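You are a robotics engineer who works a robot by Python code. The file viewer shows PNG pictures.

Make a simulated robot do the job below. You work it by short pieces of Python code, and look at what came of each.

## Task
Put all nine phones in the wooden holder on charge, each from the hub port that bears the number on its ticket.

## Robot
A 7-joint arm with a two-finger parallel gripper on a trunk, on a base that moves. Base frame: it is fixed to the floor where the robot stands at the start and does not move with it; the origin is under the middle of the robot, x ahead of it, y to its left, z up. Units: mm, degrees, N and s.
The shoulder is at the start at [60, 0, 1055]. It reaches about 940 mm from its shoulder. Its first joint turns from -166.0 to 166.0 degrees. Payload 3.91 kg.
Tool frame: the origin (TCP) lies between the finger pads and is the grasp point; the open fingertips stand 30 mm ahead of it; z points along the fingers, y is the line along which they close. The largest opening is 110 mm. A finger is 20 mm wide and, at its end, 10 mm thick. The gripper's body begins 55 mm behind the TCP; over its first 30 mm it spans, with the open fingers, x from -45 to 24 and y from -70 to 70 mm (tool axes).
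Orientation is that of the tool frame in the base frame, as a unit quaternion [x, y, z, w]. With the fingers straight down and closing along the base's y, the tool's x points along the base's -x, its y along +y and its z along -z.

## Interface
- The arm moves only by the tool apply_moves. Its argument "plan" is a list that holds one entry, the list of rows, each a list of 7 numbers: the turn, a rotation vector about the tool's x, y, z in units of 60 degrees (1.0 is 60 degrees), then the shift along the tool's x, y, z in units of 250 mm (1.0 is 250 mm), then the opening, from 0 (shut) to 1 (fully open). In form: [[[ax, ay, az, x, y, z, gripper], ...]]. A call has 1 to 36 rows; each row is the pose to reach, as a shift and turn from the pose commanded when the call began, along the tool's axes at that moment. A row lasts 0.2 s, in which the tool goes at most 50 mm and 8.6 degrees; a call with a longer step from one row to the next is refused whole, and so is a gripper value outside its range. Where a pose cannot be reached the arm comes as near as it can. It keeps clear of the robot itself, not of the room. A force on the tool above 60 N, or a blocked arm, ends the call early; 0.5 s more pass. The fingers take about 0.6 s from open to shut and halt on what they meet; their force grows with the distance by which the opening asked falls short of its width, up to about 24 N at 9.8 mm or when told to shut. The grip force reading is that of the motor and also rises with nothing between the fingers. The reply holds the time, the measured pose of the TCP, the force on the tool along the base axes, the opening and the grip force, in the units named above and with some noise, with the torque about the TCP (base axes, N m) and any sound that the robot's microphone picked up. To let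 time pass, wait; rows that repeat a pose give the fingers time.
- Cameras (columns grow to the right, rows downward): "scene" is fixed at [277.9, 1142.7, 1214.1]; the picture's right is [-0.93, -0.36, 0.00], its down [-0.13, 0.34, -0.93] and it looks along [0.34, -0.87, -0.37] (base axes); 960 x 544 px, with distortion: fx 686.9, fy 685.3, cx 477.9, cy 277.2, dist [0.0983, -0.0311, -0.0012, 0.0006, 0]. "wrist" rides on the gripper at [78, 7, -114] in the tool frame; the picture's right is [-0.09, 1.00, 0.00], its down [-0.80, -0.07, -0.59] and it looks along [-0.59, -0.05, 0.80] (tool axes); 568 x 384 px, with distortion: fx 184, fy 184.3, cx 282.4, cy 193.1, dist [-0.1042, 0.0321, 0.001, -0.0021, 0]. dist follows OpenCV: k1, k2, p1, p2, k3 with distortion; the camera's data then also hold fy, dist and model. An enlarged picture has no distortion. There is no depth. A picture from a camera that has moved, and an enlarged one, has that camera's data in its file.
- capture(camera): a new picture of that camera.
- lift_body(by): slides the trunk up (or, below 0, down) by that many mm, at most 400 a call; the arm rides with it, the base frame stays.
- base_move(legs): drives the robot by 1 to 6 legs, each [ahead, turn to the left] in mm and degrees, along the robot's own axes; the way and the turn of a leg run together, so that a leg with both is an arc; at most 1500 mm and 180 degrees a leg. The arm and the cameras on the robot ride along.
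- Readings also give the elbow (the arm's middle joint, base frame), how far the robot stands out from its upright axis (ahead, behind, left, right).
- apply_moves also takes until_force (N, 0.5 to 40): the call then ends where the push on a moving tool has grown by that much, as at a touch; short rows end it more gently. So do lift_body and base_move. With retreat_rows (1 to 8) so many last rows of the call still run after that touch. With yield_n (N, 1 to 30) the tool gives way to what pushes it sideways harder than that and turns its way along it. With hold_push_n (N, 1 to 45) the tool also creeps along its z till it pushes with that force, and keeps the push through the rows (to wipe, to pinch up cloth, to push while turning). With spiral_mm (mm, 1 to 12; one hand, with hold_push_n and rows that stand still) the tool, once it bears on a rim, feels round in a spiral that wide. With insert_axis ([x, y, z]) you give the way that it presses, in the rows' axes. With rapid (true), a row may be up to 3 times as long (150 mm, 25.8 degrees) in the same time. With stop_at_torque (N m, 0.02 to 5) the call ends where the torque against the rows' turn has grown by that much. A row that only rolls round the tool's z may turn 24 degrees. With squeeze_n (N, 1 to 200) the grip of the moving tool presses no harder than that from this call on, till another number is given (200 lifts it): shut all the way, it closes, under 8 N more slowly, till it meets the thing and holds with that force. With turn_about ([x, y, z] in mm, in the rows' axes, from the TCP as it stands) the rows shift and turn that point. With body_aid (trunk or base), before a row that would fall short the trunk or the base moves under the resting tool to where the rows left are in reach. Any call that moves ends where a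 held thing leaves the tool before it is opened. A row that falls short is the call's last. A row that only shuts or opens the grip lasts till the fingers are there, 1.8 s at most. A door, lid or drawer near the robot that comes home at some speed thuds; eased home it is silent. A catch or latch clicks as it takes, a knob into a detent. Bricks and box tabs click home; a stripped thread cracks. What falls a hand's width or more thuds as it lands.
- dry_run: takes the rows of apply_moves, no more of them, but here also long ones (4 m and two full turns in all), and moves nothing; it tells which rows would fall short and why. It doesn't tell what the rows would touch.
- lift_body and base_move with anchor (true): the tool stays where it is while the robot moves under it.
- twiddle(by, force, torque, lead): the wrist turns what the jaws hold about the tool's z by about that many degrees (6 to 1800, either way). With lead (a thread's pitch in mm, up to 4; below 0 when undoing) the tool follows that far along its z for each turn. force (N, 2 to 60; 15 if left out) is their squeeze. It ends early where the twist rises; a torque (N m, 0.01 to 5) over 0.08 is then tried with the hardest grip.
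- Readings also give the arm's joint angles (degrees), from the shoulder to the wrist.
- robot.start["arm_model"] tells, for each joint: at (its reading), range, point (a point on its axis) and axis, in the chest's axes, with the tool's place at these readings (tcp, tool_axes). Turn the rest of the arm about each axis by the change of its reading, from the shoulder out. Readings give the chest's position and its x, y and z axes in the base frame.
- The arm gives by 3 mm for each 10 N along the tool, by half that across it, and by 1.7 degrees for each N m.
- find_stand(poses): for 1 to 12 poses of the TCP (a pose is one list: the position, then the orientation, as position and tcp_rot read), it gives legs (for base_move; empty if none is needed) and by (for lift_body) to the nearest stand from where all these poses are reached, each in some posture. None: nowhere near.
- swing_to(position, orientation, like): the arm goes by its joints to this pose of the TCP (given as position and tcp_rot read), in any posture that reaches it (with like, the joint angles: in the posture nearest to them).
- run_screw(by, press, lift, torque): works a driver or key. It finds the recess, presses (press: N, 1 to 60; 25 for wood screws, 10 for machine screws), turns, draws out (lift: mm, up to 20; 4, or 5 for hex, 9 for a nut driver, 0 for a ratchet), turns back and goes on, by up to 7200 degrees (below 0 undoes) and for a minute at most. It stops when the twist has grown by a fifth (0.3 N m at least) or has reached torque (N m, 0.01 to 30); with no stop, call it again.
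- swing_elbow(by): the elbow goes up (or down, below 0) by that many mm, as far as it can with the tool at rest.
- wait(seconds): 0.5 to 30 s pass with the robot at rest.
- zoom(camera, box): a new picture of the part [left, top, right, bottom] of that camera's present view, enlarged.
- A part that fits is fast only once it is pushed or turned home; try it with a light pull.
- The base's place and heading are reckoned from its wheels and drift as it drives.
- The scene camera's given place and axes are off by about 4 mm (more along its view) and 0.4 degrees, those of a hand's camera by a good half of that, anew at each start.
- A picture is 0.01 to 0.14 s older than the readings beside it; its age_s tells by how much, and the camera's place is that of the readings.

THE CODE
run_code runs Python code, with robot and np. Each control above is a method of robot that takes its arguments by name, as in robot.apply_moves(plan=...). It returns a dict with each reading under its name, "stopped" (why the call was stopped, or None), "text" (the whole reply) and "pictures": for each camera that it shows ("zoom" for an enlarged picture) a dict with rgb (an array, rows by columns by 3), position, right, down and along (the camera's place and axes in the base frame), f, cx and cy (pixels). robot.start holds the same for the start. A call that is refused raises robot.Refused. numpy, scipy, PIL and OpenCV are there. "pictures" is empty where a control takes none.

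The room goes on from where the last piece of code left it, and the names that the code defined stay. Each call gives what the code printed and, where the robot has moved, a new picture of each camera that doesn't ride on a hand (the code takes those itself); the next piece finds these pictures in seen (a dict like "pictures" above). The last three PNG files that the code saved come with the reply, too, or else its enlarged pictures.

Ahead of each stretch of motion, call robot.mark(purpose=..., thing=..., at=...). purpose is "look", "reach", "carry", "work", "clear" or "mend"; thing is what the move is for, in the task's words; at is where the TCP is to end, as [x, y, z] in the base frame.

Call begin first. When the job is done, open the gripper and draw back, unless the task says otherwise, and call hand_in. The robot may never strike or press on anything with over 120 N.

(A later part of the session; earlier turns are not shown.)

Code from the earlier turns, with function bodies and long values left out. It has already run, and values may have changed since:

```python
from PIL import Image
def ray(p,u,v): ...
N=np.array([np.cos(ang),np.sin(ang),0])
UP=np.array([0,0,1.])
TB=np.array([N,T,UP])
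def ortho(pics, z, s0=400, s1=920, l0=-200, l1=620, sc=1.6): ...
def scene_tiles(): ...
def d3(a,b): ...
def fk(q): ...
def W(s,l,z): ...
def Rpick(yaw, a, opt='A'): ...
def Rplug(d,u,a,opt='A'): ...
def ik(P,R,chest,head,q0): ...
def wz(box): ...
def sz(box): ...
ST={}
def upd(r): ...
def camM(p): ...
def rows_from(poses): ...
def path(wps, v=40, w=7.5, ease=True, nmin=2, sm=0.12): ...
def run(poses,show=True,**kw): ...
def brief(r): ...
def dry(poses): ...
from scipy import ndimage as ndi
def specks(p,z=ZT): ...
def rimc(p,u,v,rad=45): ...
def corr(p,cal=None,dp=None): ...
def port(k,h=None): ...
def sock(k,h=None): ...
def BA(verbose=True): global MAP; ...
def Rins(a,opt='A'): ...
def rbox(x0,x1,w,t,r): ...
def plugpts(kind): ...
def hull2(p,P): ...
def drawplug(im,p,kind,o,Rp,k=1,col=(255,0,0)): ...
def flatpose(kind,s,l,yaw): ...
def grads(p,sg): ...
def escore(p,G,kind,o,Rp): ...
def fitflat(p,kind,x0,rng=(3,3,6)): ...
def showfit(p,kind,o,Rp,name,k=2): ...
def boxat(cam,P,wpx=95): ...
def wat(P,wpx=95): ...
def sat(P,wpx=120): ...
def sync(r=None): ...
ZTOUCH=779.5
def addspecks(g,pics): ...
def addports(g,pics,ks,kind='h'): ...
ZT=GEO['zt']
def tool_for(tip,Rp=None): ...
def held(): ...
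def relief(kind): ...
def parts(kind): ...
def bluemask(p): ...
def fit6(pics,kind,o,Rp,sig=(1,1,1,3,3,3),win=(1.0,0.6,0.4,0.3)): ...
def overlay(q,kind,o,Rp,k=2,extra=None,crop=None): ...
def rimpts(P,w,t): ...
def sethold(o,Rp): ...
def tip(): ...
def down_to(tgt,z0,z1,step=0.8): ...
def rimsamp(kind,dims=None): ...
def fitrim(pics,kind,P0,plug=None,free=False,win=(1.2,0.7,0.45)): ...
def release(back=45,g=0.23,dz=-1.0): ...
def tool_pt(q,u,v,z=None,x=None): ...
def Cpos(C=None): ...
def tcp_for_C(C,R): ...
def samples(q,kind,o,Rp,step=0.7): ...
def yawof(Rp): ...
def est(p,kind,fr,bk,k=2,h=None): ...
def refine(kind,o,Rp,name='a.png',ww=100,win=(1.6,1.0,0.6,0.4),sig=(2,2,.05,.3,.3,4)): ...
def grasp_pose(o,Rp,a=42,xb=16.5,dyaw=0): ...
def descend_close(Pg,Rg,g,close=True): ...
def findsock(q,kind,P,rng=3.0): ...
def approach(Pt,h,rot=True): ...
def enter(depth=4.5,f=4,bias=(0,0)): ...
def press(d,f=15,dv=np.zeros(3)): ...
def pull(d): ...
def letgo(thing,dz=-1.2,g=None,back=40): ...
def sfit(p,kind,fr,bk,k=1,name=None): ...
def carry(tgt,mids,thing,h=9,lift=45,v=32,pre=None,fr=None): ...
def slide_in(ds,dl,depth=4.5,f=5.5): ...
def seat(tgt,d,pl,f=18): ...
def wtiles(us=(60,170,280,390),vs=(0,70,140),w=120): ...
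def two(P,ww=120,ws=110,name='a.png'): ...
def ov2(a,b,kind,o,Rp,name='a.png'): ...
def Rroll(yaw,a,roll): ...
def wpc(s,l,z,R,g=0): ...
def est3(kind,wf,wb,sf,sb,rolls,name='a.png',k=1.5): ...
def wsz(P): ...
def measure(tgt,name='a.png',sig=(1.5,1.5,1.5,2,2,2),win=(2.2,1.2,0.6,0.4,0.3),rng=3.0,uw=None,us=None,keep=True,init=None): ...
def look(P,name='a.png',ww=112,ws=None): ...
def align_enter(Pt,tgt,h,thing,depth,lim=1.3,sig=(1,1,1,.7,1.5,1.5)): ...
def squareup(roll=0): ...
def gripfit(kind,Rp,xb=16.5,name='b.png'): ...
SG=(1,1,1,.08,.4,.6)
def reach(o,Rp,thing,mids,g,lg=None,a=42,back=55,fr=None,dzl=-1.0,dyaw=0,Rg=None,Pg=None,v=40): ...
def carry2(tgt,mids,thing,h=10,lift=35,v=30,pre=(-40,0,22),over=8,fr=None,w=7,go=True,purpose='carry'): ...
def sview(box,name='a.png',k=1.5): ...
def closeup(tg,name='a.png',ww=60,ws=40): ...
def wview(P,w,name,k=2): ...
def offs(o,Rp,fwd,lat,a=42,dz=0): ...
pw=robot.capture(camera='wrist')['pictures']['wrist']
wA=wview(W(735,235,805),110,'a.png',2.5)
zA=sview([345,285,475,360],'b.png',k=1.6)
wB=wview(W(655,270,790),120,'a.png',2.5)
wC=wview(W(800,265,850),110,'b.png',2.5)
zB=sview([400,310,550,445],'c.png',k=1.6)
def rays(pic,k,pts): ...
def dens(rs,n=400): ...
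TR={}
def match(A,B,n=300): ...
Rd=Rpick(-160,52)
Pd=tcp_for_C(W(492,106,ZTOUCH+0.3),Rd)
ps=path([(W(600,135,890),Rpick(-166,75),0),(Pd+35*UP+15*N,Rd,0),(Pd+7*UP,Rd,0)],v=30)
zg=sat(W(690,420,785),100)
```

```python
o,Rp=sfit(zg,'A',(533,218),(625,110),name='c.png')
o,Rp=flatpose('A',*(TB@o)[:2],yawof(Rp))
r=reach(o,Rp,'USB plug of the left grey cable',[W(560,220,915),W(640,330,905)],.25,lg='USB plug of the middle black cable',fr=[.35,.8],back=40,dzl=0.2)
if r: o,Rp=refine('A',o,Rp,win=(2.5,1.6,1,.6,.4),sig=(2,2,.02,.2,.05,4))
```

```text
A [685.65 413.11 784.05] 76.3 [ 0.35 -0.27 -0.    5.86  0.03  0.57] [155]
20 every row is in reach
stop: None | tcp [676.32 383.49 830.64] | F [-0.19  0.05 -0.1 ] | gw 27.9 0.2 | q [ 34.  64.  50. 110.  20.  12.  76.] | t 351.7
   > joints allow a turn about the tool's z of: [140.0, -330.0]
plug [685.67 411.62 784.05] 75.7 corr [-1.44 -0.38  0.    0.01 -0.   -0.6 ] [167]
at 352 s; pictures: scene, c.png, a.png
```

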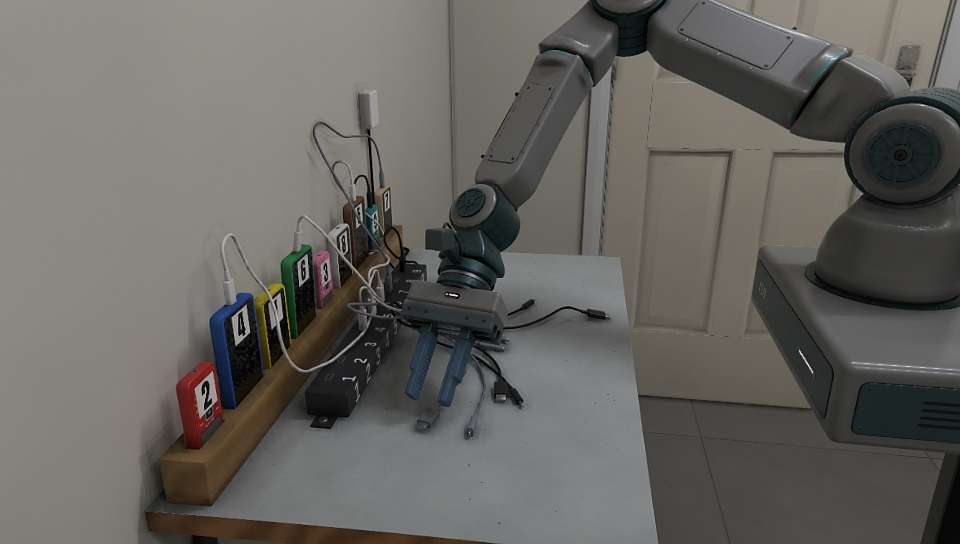

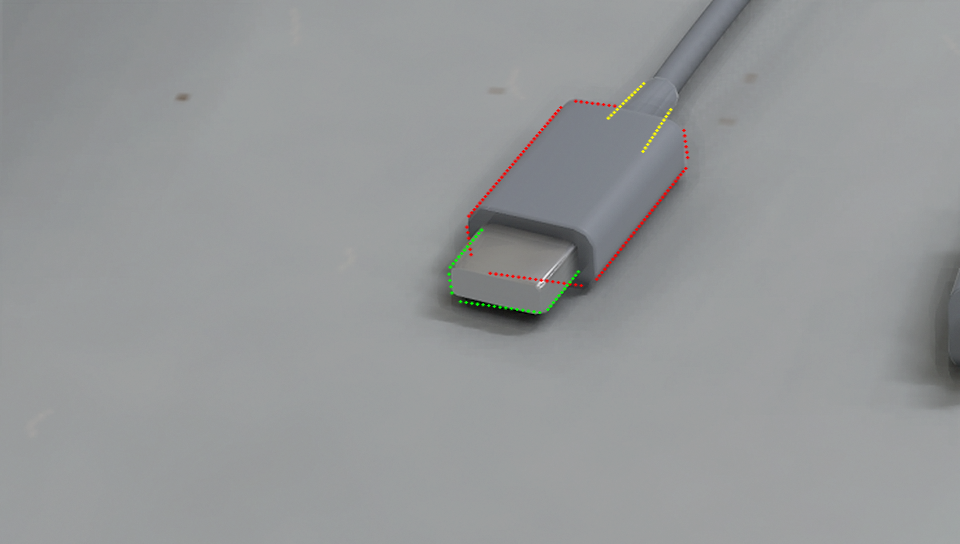

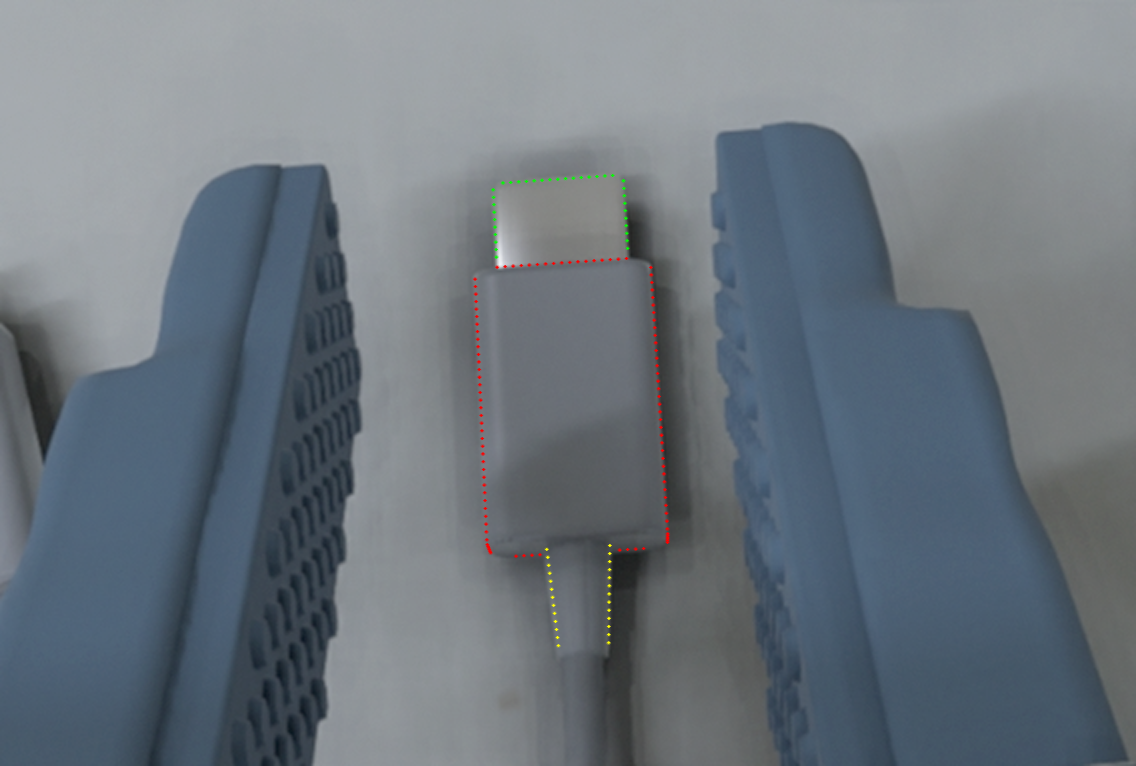

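```python
Pg,Rg=grasp_pose(o,Rp); ok=descend_close(Pg,Rg,.24)
if ok:
    gripfit('A',Rp)
    if 14<ST['gw']<16.5:
        r=carry2(port(1),[W(700,372,868)],'USB plug to hub port 1',fr=[.55],lift=28,pre=(-40,0,16))
        if r: Pt=measure(port(1),sig=(1.5,1.5,1.5,.08,1.5,1))
z1=sview([300,240,620,450],'c.png',k=1.6)
```

```text
stop: stopped in row 8: the force on the tool changed by as much as was asked; the commanded pose now lies on the row's line, as far along as the tool got | tcp [677.36 379.76 807.41] | F [-0.1   0.02  1.2 ] | gw 26.0 0.0 | q [ 34.  67.  49. 110.  19.  11.  74.] | t 353.8
   > joints allow a turn about the tool's z of: [140.0, -330.0]
   > stopped in row 8: the force on the tool changed by as much as was asked; the commanded pose now lies on the row's line, as far along as the tool got
C [682.09 394.72 779.94]
stop: None | tcp [677.42 379.68 807.32] | F [-0.07 -0.29  0.2 ] | gw 15.3 23.7 | q [ 34.  67.  49. 110.  19.  11.  74.] | t 354.6
   > mean force: [0.1, -0.07, 0.54]
   > joints allow a turn about the tool's z of: [140.0, -330.0]
grip corr [ 0.17 -0.29  0.   -0.   -0.01 -1.76] [102]
[ 4.48  1.19 39.41]
24 every row is in reach
stop: None | tcp [781.44 374.37 861.01] | F [ 0.01 -0.41 -0.5 ] | gw 15.3 23.6 | q [-45.  51. -33. 104. -27.  -7.  58.] | t 359.7
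   > joints allow a turn about the tool's z of: [290.0, -320.0]
err [ 0.61 -0.12 -2.5 ]
fit [-0.03  0.04  0.38 -0.01 -1.9  -0.08] [100, 92] | sock [804.13 373.31 811.77] shift [ 0.33 -1.17 -0.69] cam [-0.09  0.07 -0.18] scores 44 38
tip-socket [-0.95  0.89  7.79] ang [-0.06  2.56 -0.25]
at 360 s; pictures: scene, b.png, a.png, c.png
```

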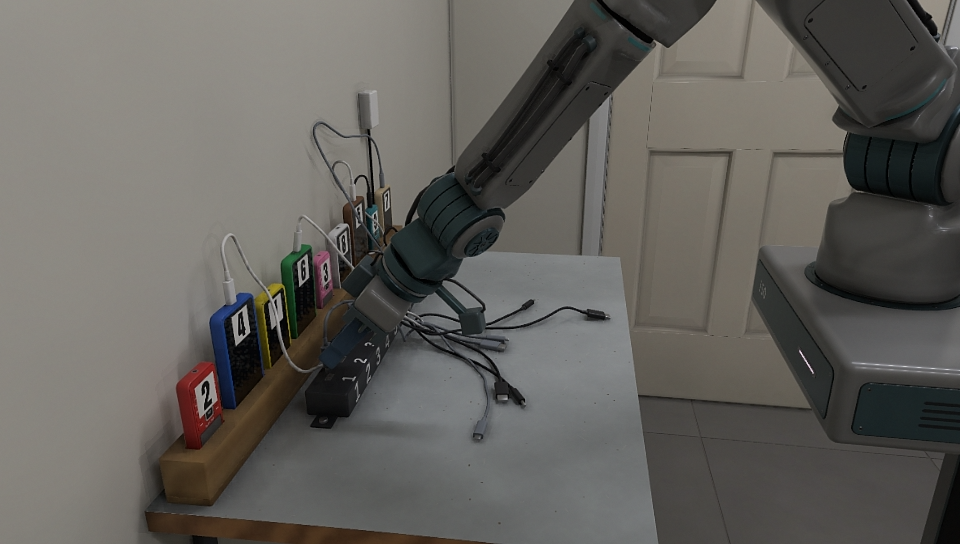

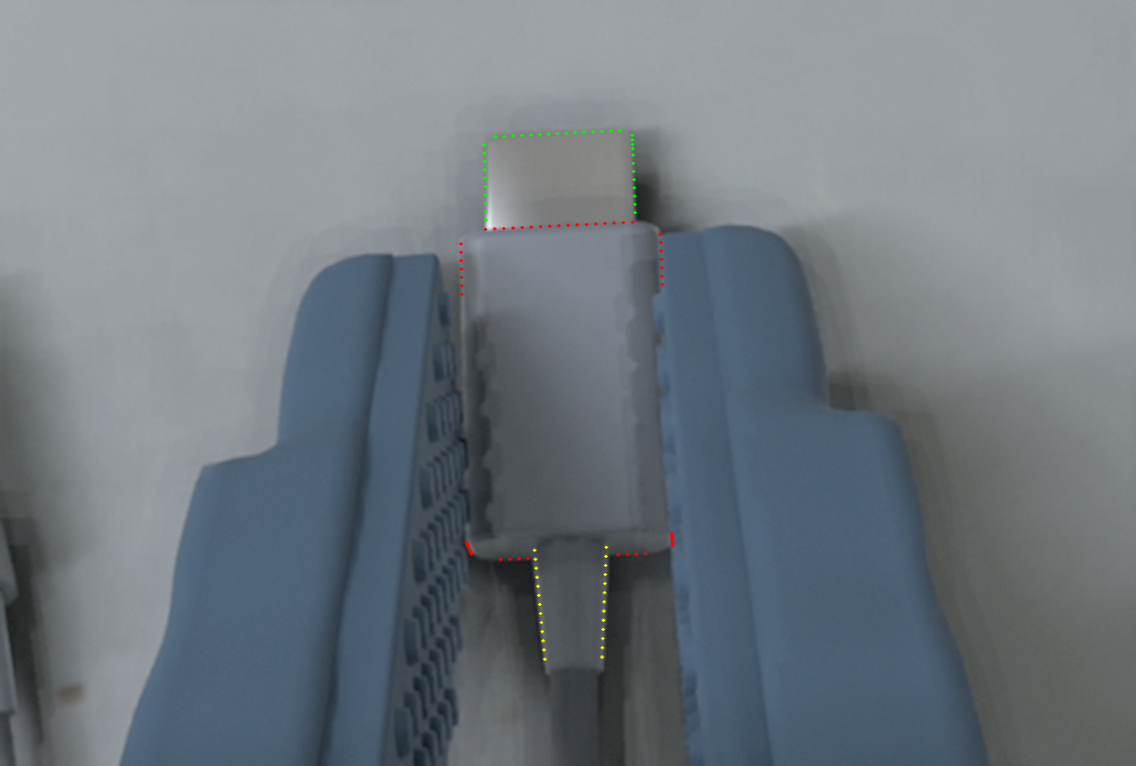

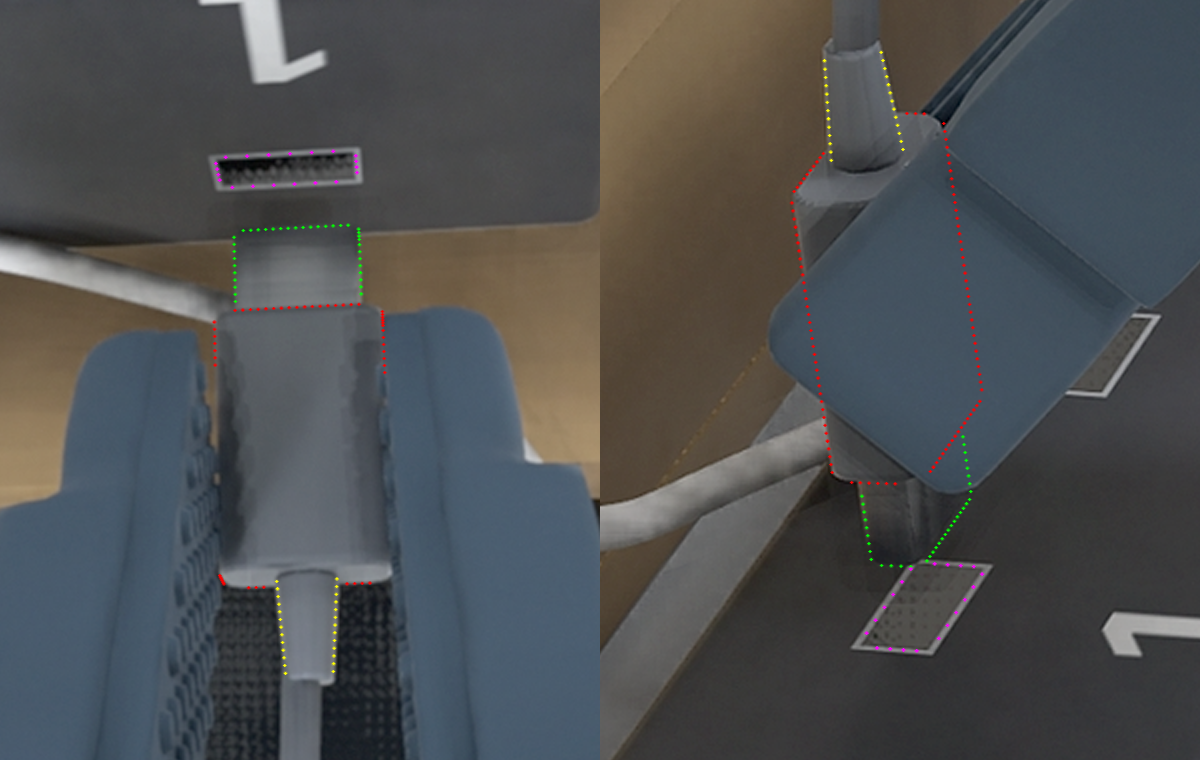

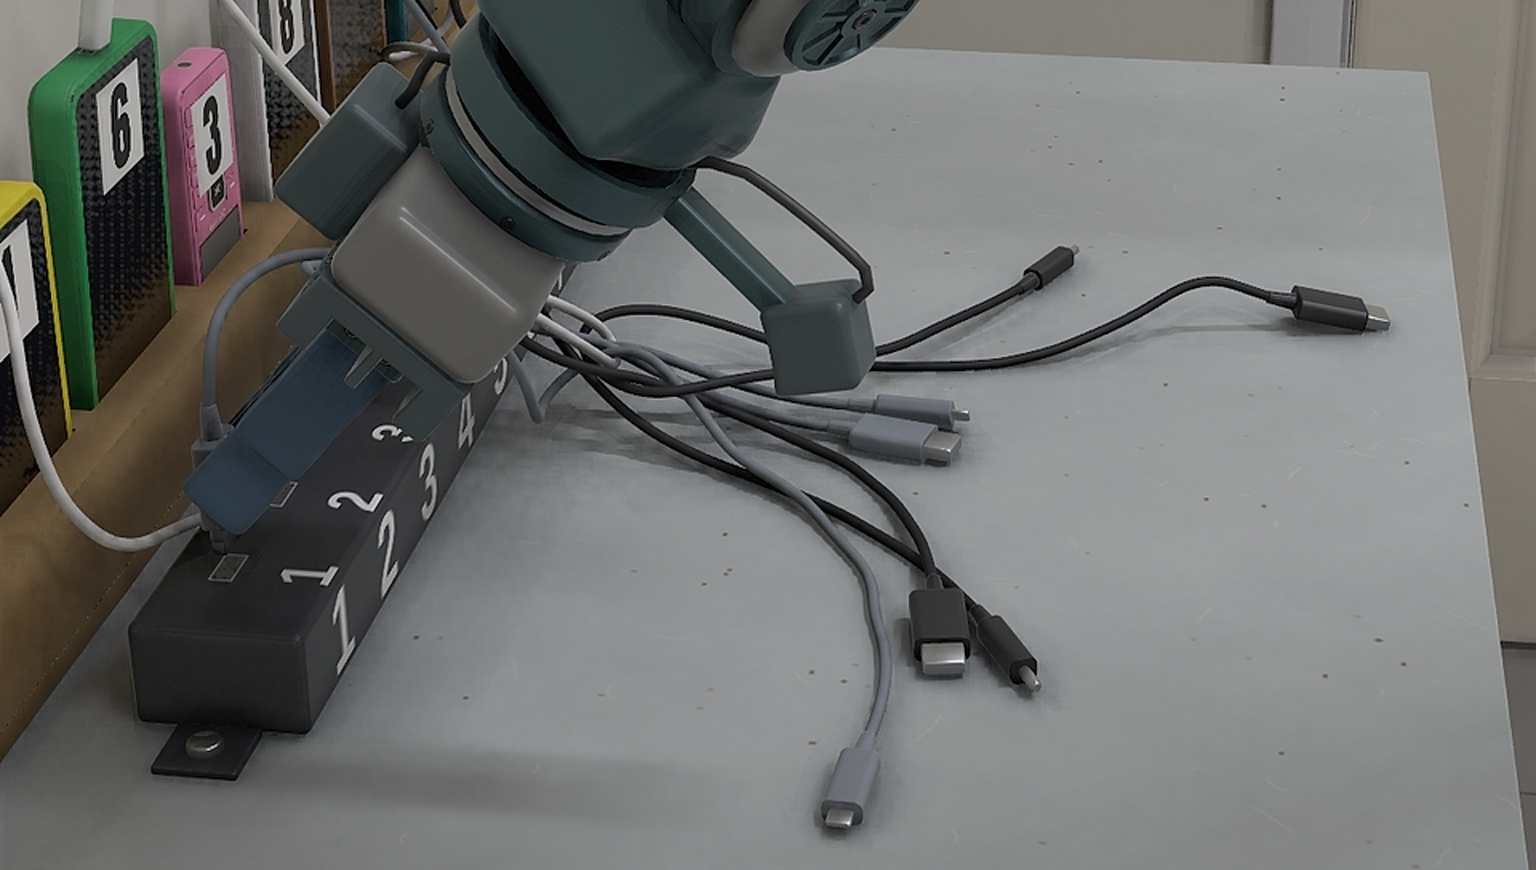

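```python
Pt=align_enter(Pt,port(1),5.5,'USB plug into hub port 1',6,sig=SG)
```

```text
stop: None | tcp [778.97 373.49 858.78] | F [ 0.22 -0.36  0.1 ] | gw 15.3 23.6 | q [-49.  53. -38. 106. -25. -12.  60.] | t 360.8
   > joints allow a turn about the tool's z of: [290.0, -280.0]
fit [ 0.23 -0.02 -0.57 -0.01  0.36  0.22] [102, 95] | sock [804.36 372.98 811.49] shift [ 0.56 -1.5  -0.97] cam [ 0.25 -0.23  0.56] scores 35 32
tip-socket [-0.78 -0.02  7.41] ang [-0.38 -0.47 -0.15]
stop: stopped in row 7: the force on the tool changed by as much as was asked; the commanded pose now lies on the row's line, as far along as the tool got | tcp [780.17 374.56 852.38] | F [ 0.23  0.56 -0.1 ] | gw 15.3 23.6 | q [-49.  54. -38. 105. -24. -12.  60.] | t 362.7
   > joints allow a turn about the tool's z of: [290.0, -270.0]
   > stopped in row 7: the force on the tool changed by as much as was asked; the commanded pose now lies on the row's line, as far along as the tool got
moved [ 1.2   1.07 -6.4 ] h was 7.409530783254922
at 363 s; pictures: scene, a.png, b.png
```

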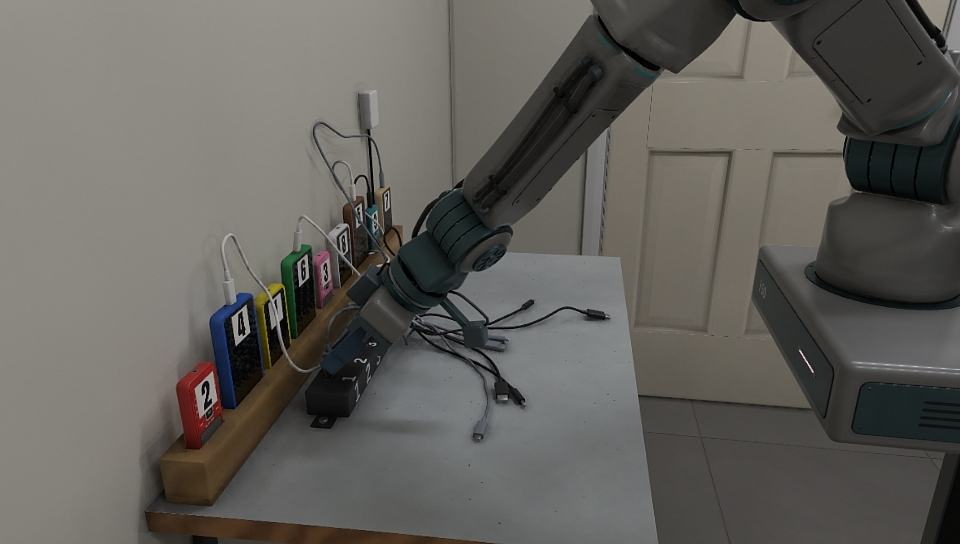

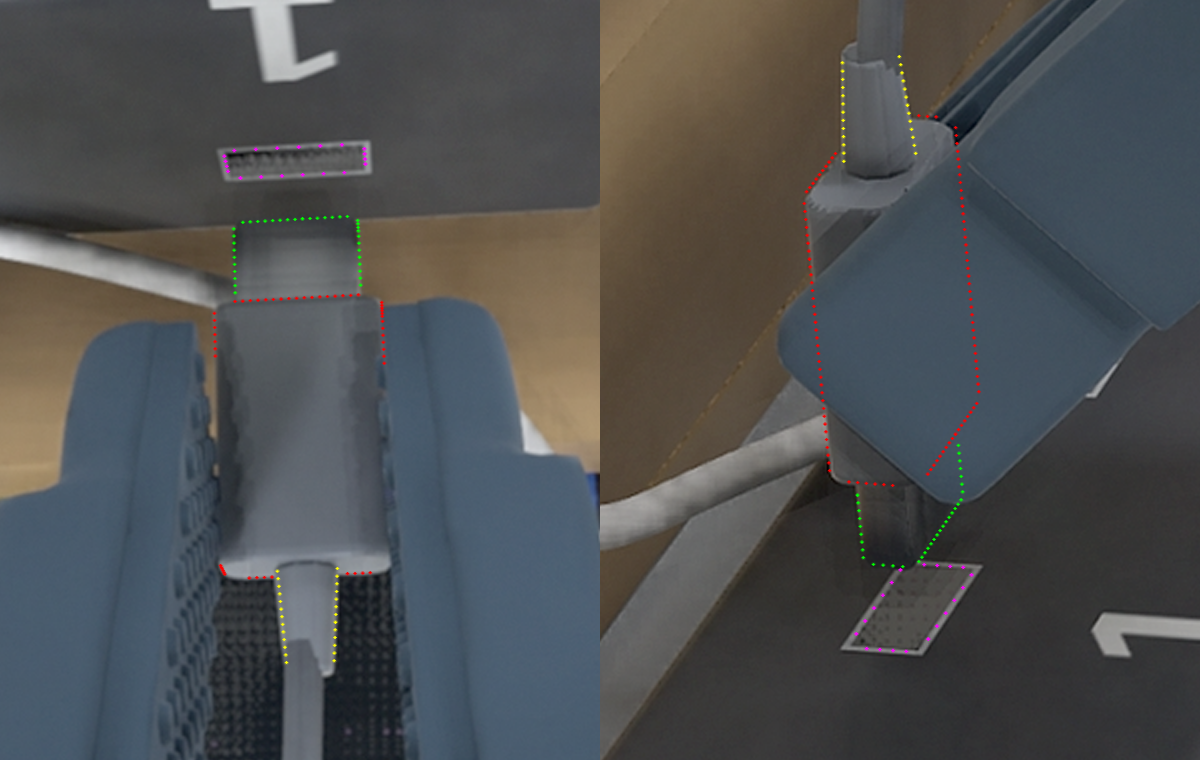

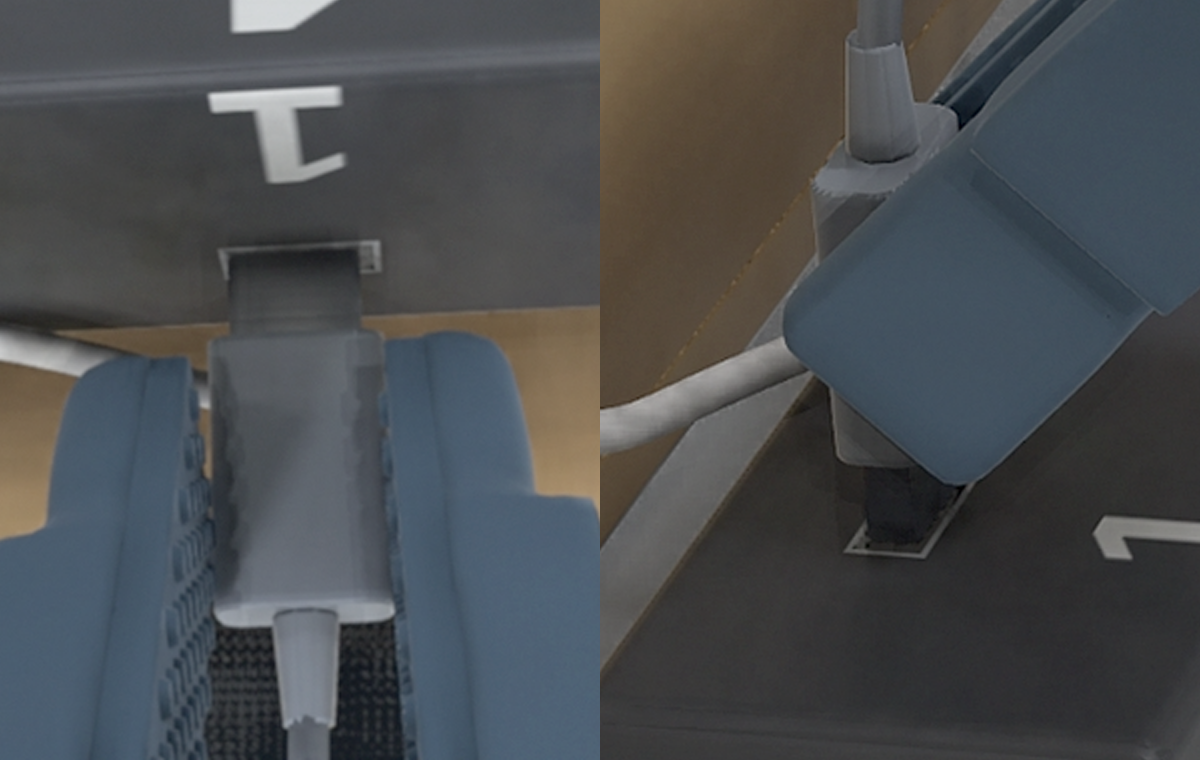

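```python
r=slide_in(0.1,0.6,depth=6,f=6)
look(port(1)+12*UP,'b.png')
```

```text
stop: stopped in row 10: the force on the tool changed by as much as was asked; the commanded pose now lies on the row's line, as far along as the tool got | tcp [779.74 375.93 851.55] | F [-3.9  -0.43  0.6 ] | gw 15.3 24.1 | q [-49.  54. -38. 105. -24. -12.  60.] | t 365.4
   > joints allow a turn about the tool's z of: [290.0, -270.0]
   > stopped in row 10: the force on the tool changed by as much as was asked; the commanded pose now lies on the row's line, as far along as the tool got
moved [-0.43  1.37 -0.83]
at 365 s; pictures: scene, b.png
```

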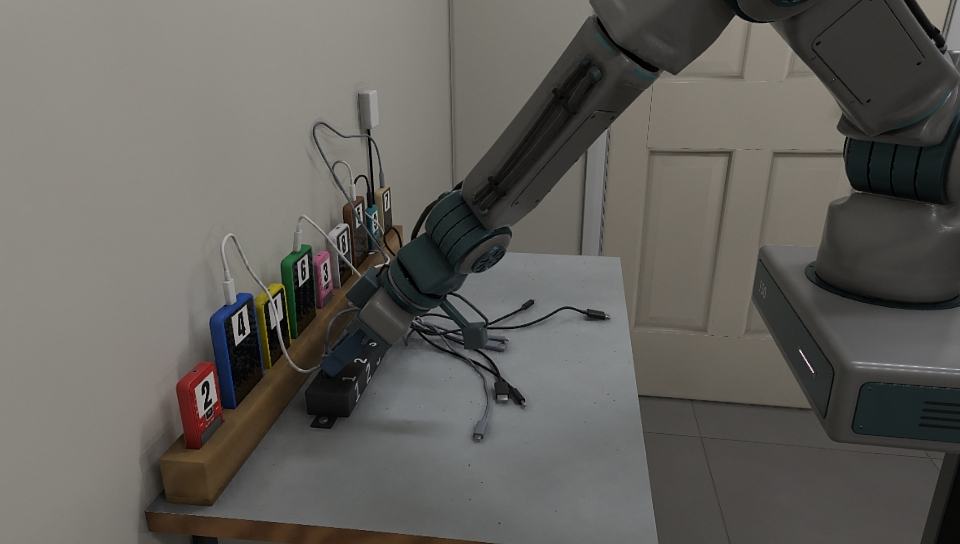

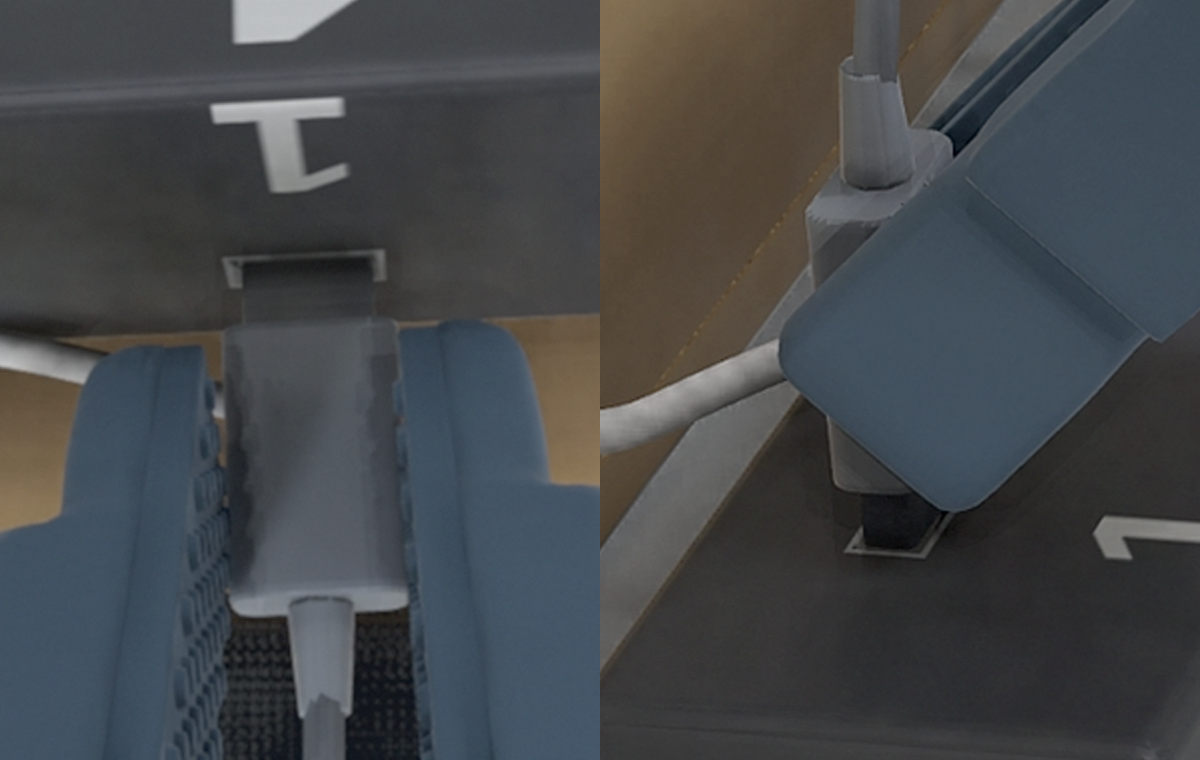

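```python
def seat2(tgt,d,pl,f=18,dv=np.zeros(3)):
    r=press(d,f,dv)
    if 'snap' in r['text'] or 'click' in r['text']:
        if r['stopped']: pl=1.3
        pull(pl)
    look(tgt+12*UP,'b.png',ws=95); return r
r=seat2(port(1),12,6.8,dv=-0.6*N)
zb6=sat(W(590,85,785),80); Image.fromarray(np.clip(255*(zb6['rgb']/255.)**0.7,0,255).astype(np.uint8)).save('a.png')
```

```text
stop: None | tcp [779.11 374.44 842.72] | F [-2.08 -0.13 10.  ] | gw 15.2 23.9 | q [-50.  56. -39. 105. -22. -14.  60.] | t 368.0
   > joints allow a turn about the tool's z of: [290.0, -250.0]
   > heard: snap
moved [-0.63 -1.49 -8.83]
stop: None | tcp [780.35 374.8  843.83] | F [-0.21 -0.46 -1.6 ] | gw 15.2 24.1 | q [-49.  55. -38. 105. -23. -13.  60.] | t 369.1
   > mean force: [0.0, -0.76, -2.38]
   > joints allow a turn about the tool's z of: [290.0, -260.0]
moved [1.24 0.35 1.12]
at 369 s; pictures: scene, b.png, a.png
```

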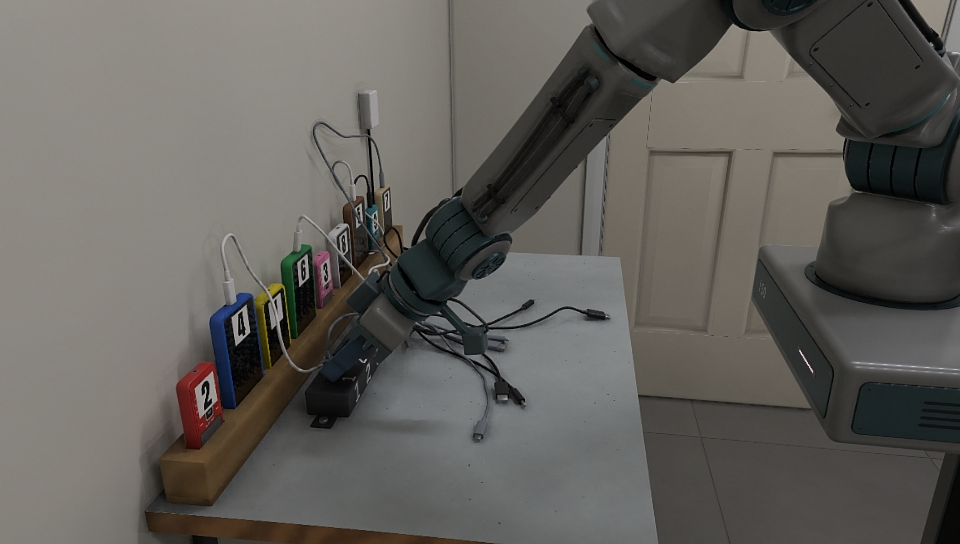

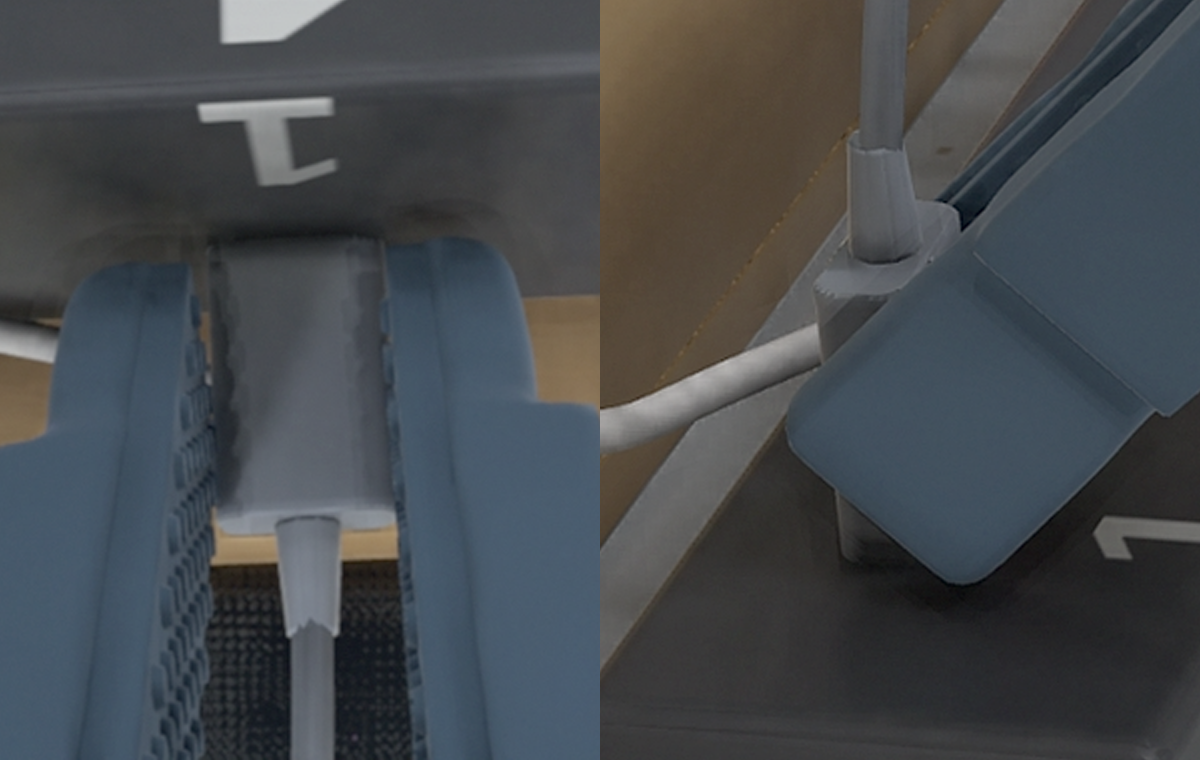

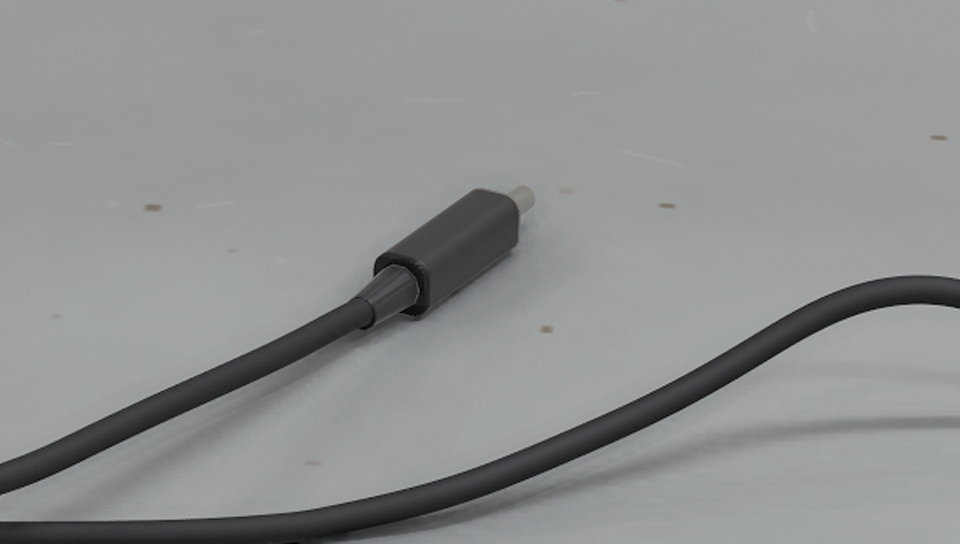

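```python
o,Rp=sfit(zb6,'B',(498,192),(402,257),name='c.png')
o,Rp=flatpose('B',*(TB@o)[:2],yawof(Rp))
r=reach(o,Rp,'barrel plug of the middle black cable',[W(660,300,950),W(615,160,925)],.19,lg='USB plug in hub port 1',fr=[.25,.75],back=55,dzl=-.8)
if r: o,Rp=refine('B',o,Rp,win=(2.5,1.6,1,.6,.4),sig=(2,2,.02,.2,.05,4))
```

```text
B [589.72  66.69 784.  ] -113.8 [-0.74  0.25 -0.   -0.03  1.3   2.12] [119]
19 every row is in reach
stop: None | tcp [602.66  93.38 829.31] | F [ 0.1  -0.02 -0.5 ] | gw 21.6 0.0 | q [ -2.  50.   3. 105. -50.  63. -23.] | t 374.2
   > joints allow a turn about the tool's z of: [290.0, -160.0]
plug [589.55  65.88 784.  ] -114.6 corr [ 0.82  0.17 -0.    4.72 -0.   -0.79] [131]
at 374 s; pictures: scene, c.png, a.png
```

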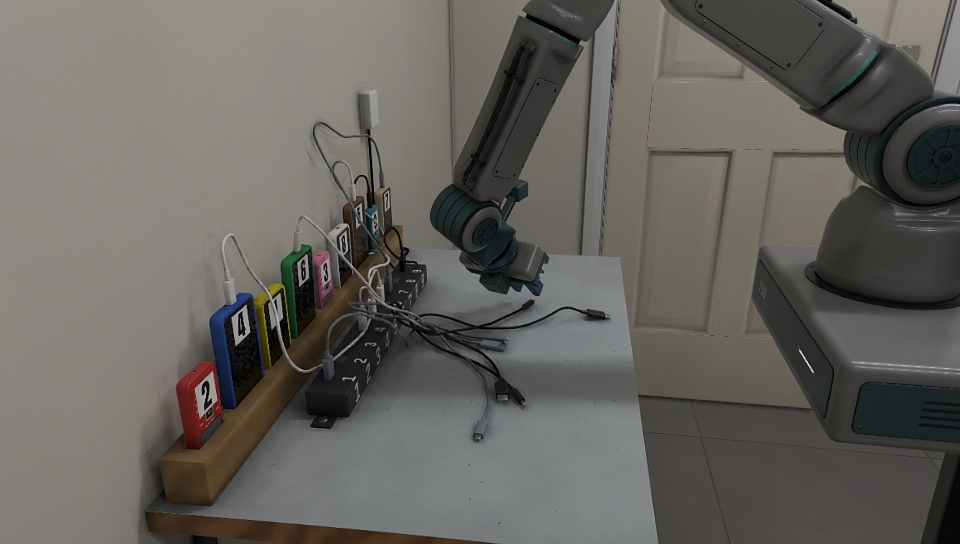

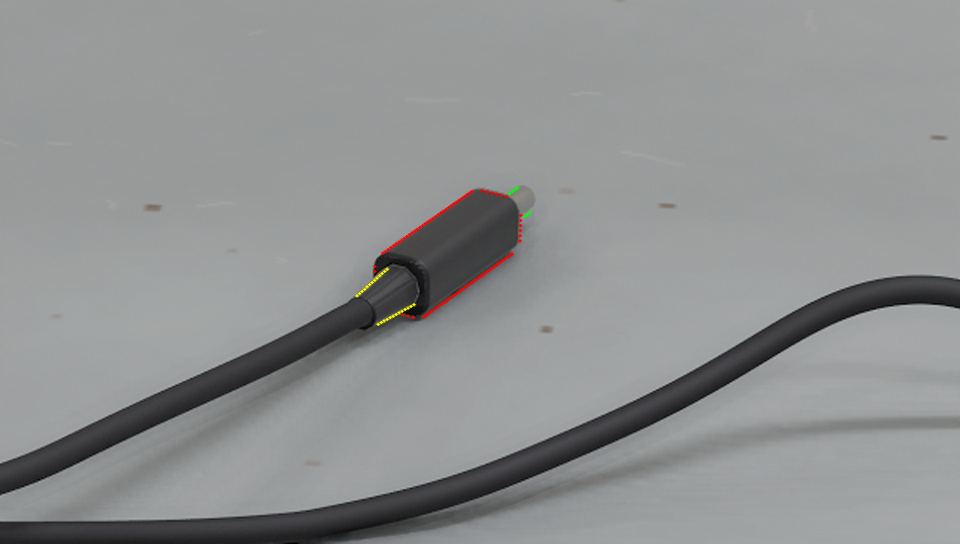

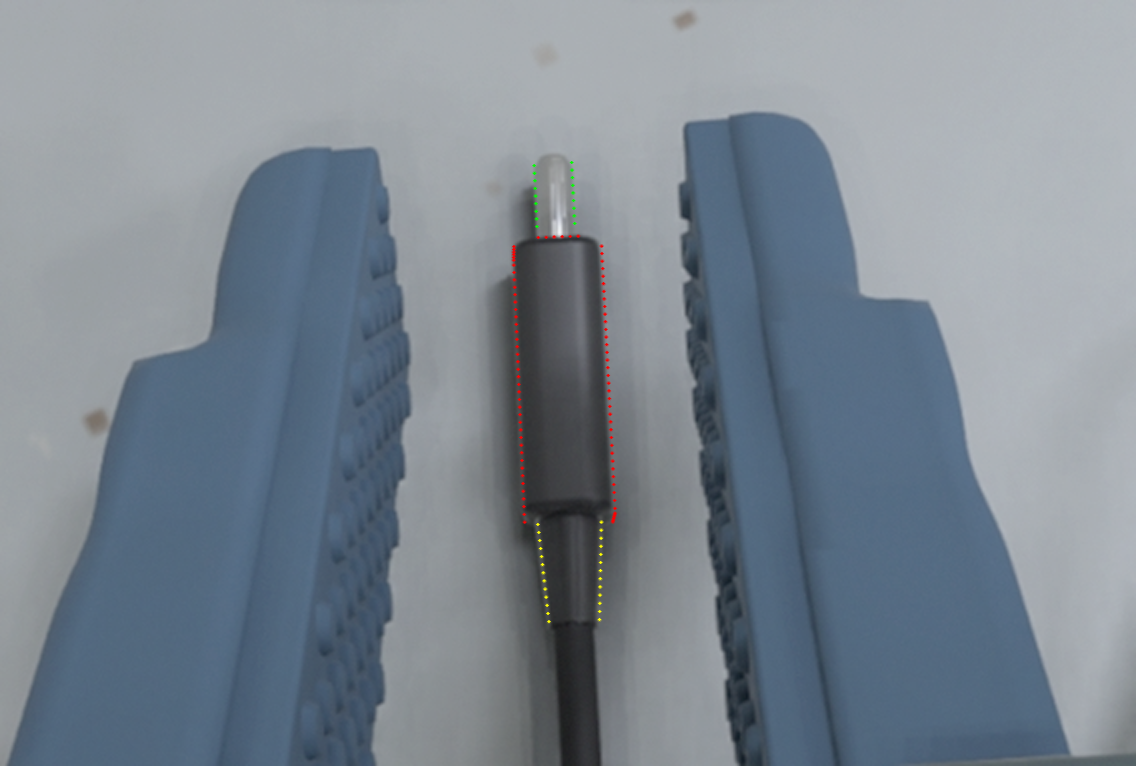

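```python
o,Rp=flatpose('B',*(TB@o)[:2],yawof(Rp))
Pg,Rg=grasp_pose(o,Rp); ok=descend_close(Pg,Rg,.18)
if ok:
    gripfit('B',Rp)
    def cp(ang,rad,z,yaw=None,a=42,c=(725,238)):
        R=Rpick(ang if yaw is None else yaw,a); return (tcp_for_C(W(c[0]+rad*np.cos(np.radians(ang)),c[1]+rad*np.sin(np.radians(ang)),z),R),R,0)
    Pd,Rd,_=cp(97,214,ZTOUCH+.3)
    ps=path([(ST['p']+30*UP,ST['R'],0),cp(-150,200,825,-142,48),cp(-180,203,830,a=54),cp(150,205,830,a=54),cp(120,208,825,a=48),(Pd+25*UP,Rd,0),(Pd+7*UP,Rd,0)],v=36)
    d=dry(ps); print(len(ps))
    if d['text'].startswith('every') and 6<ST['gw']<8.5:
        robot.mark(purpose='mend',thing='barrel leg of the middle black cable, unwound from the bunch',at=Pd.tolist())
        r=run(ps)
        z1=sview([300,250,620,480],'a.png',k=1.6)
```

```text
stop: stopped in row 9: the force on the tool changed by as much as was asked; the commanded pose now lies on the row's line, as far along as the tool got | tcp [605.16  96.21 807.84] | F [-0.39  0.09  1.3 ] | gw 19.8 0.2 | q [ -2.  54.   3. 103. -50.  62. -22.] | t 376.4
   > joints allow a turn about the tool's z of: [280.0, -160.0]
   > stopped in row 9: the force on the tool changed by as much as was asked; the commanded pose now lies on the row's line, as far along as the tool got
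C [597.85  82.59 780.24]
stop: None | tcp [605.18  96.4  807.84] | F [0.98 0.69 1.5 ] | gw 7.3 24.3 | q [ -2.  54.   3. 103. -50.  62. -22.] | t 377.2
   > mean force: [0.04, -0.15, 0.54]
   > joints allow a turn about the tool's z of: [280.0, -160.0]
grip corr [ 1.53  0.67 -0.    0.   -0.    0.3 ] [56]
[ 5.44  0.27 40.33]
every row is in reach
23
stop: None | tcp [699.26 433.04 814.  ] | F [ 0.04 -0.73 -0.3 ] | gw 7.3 23.6 | q [ 3. 59. 16. 92. 52. 46. 46.] | t 382.2
   > joints allow a turn about the tool's z of: [130.0, -300.0]
at 382 s; pictures: scene, b.png, a.png
```

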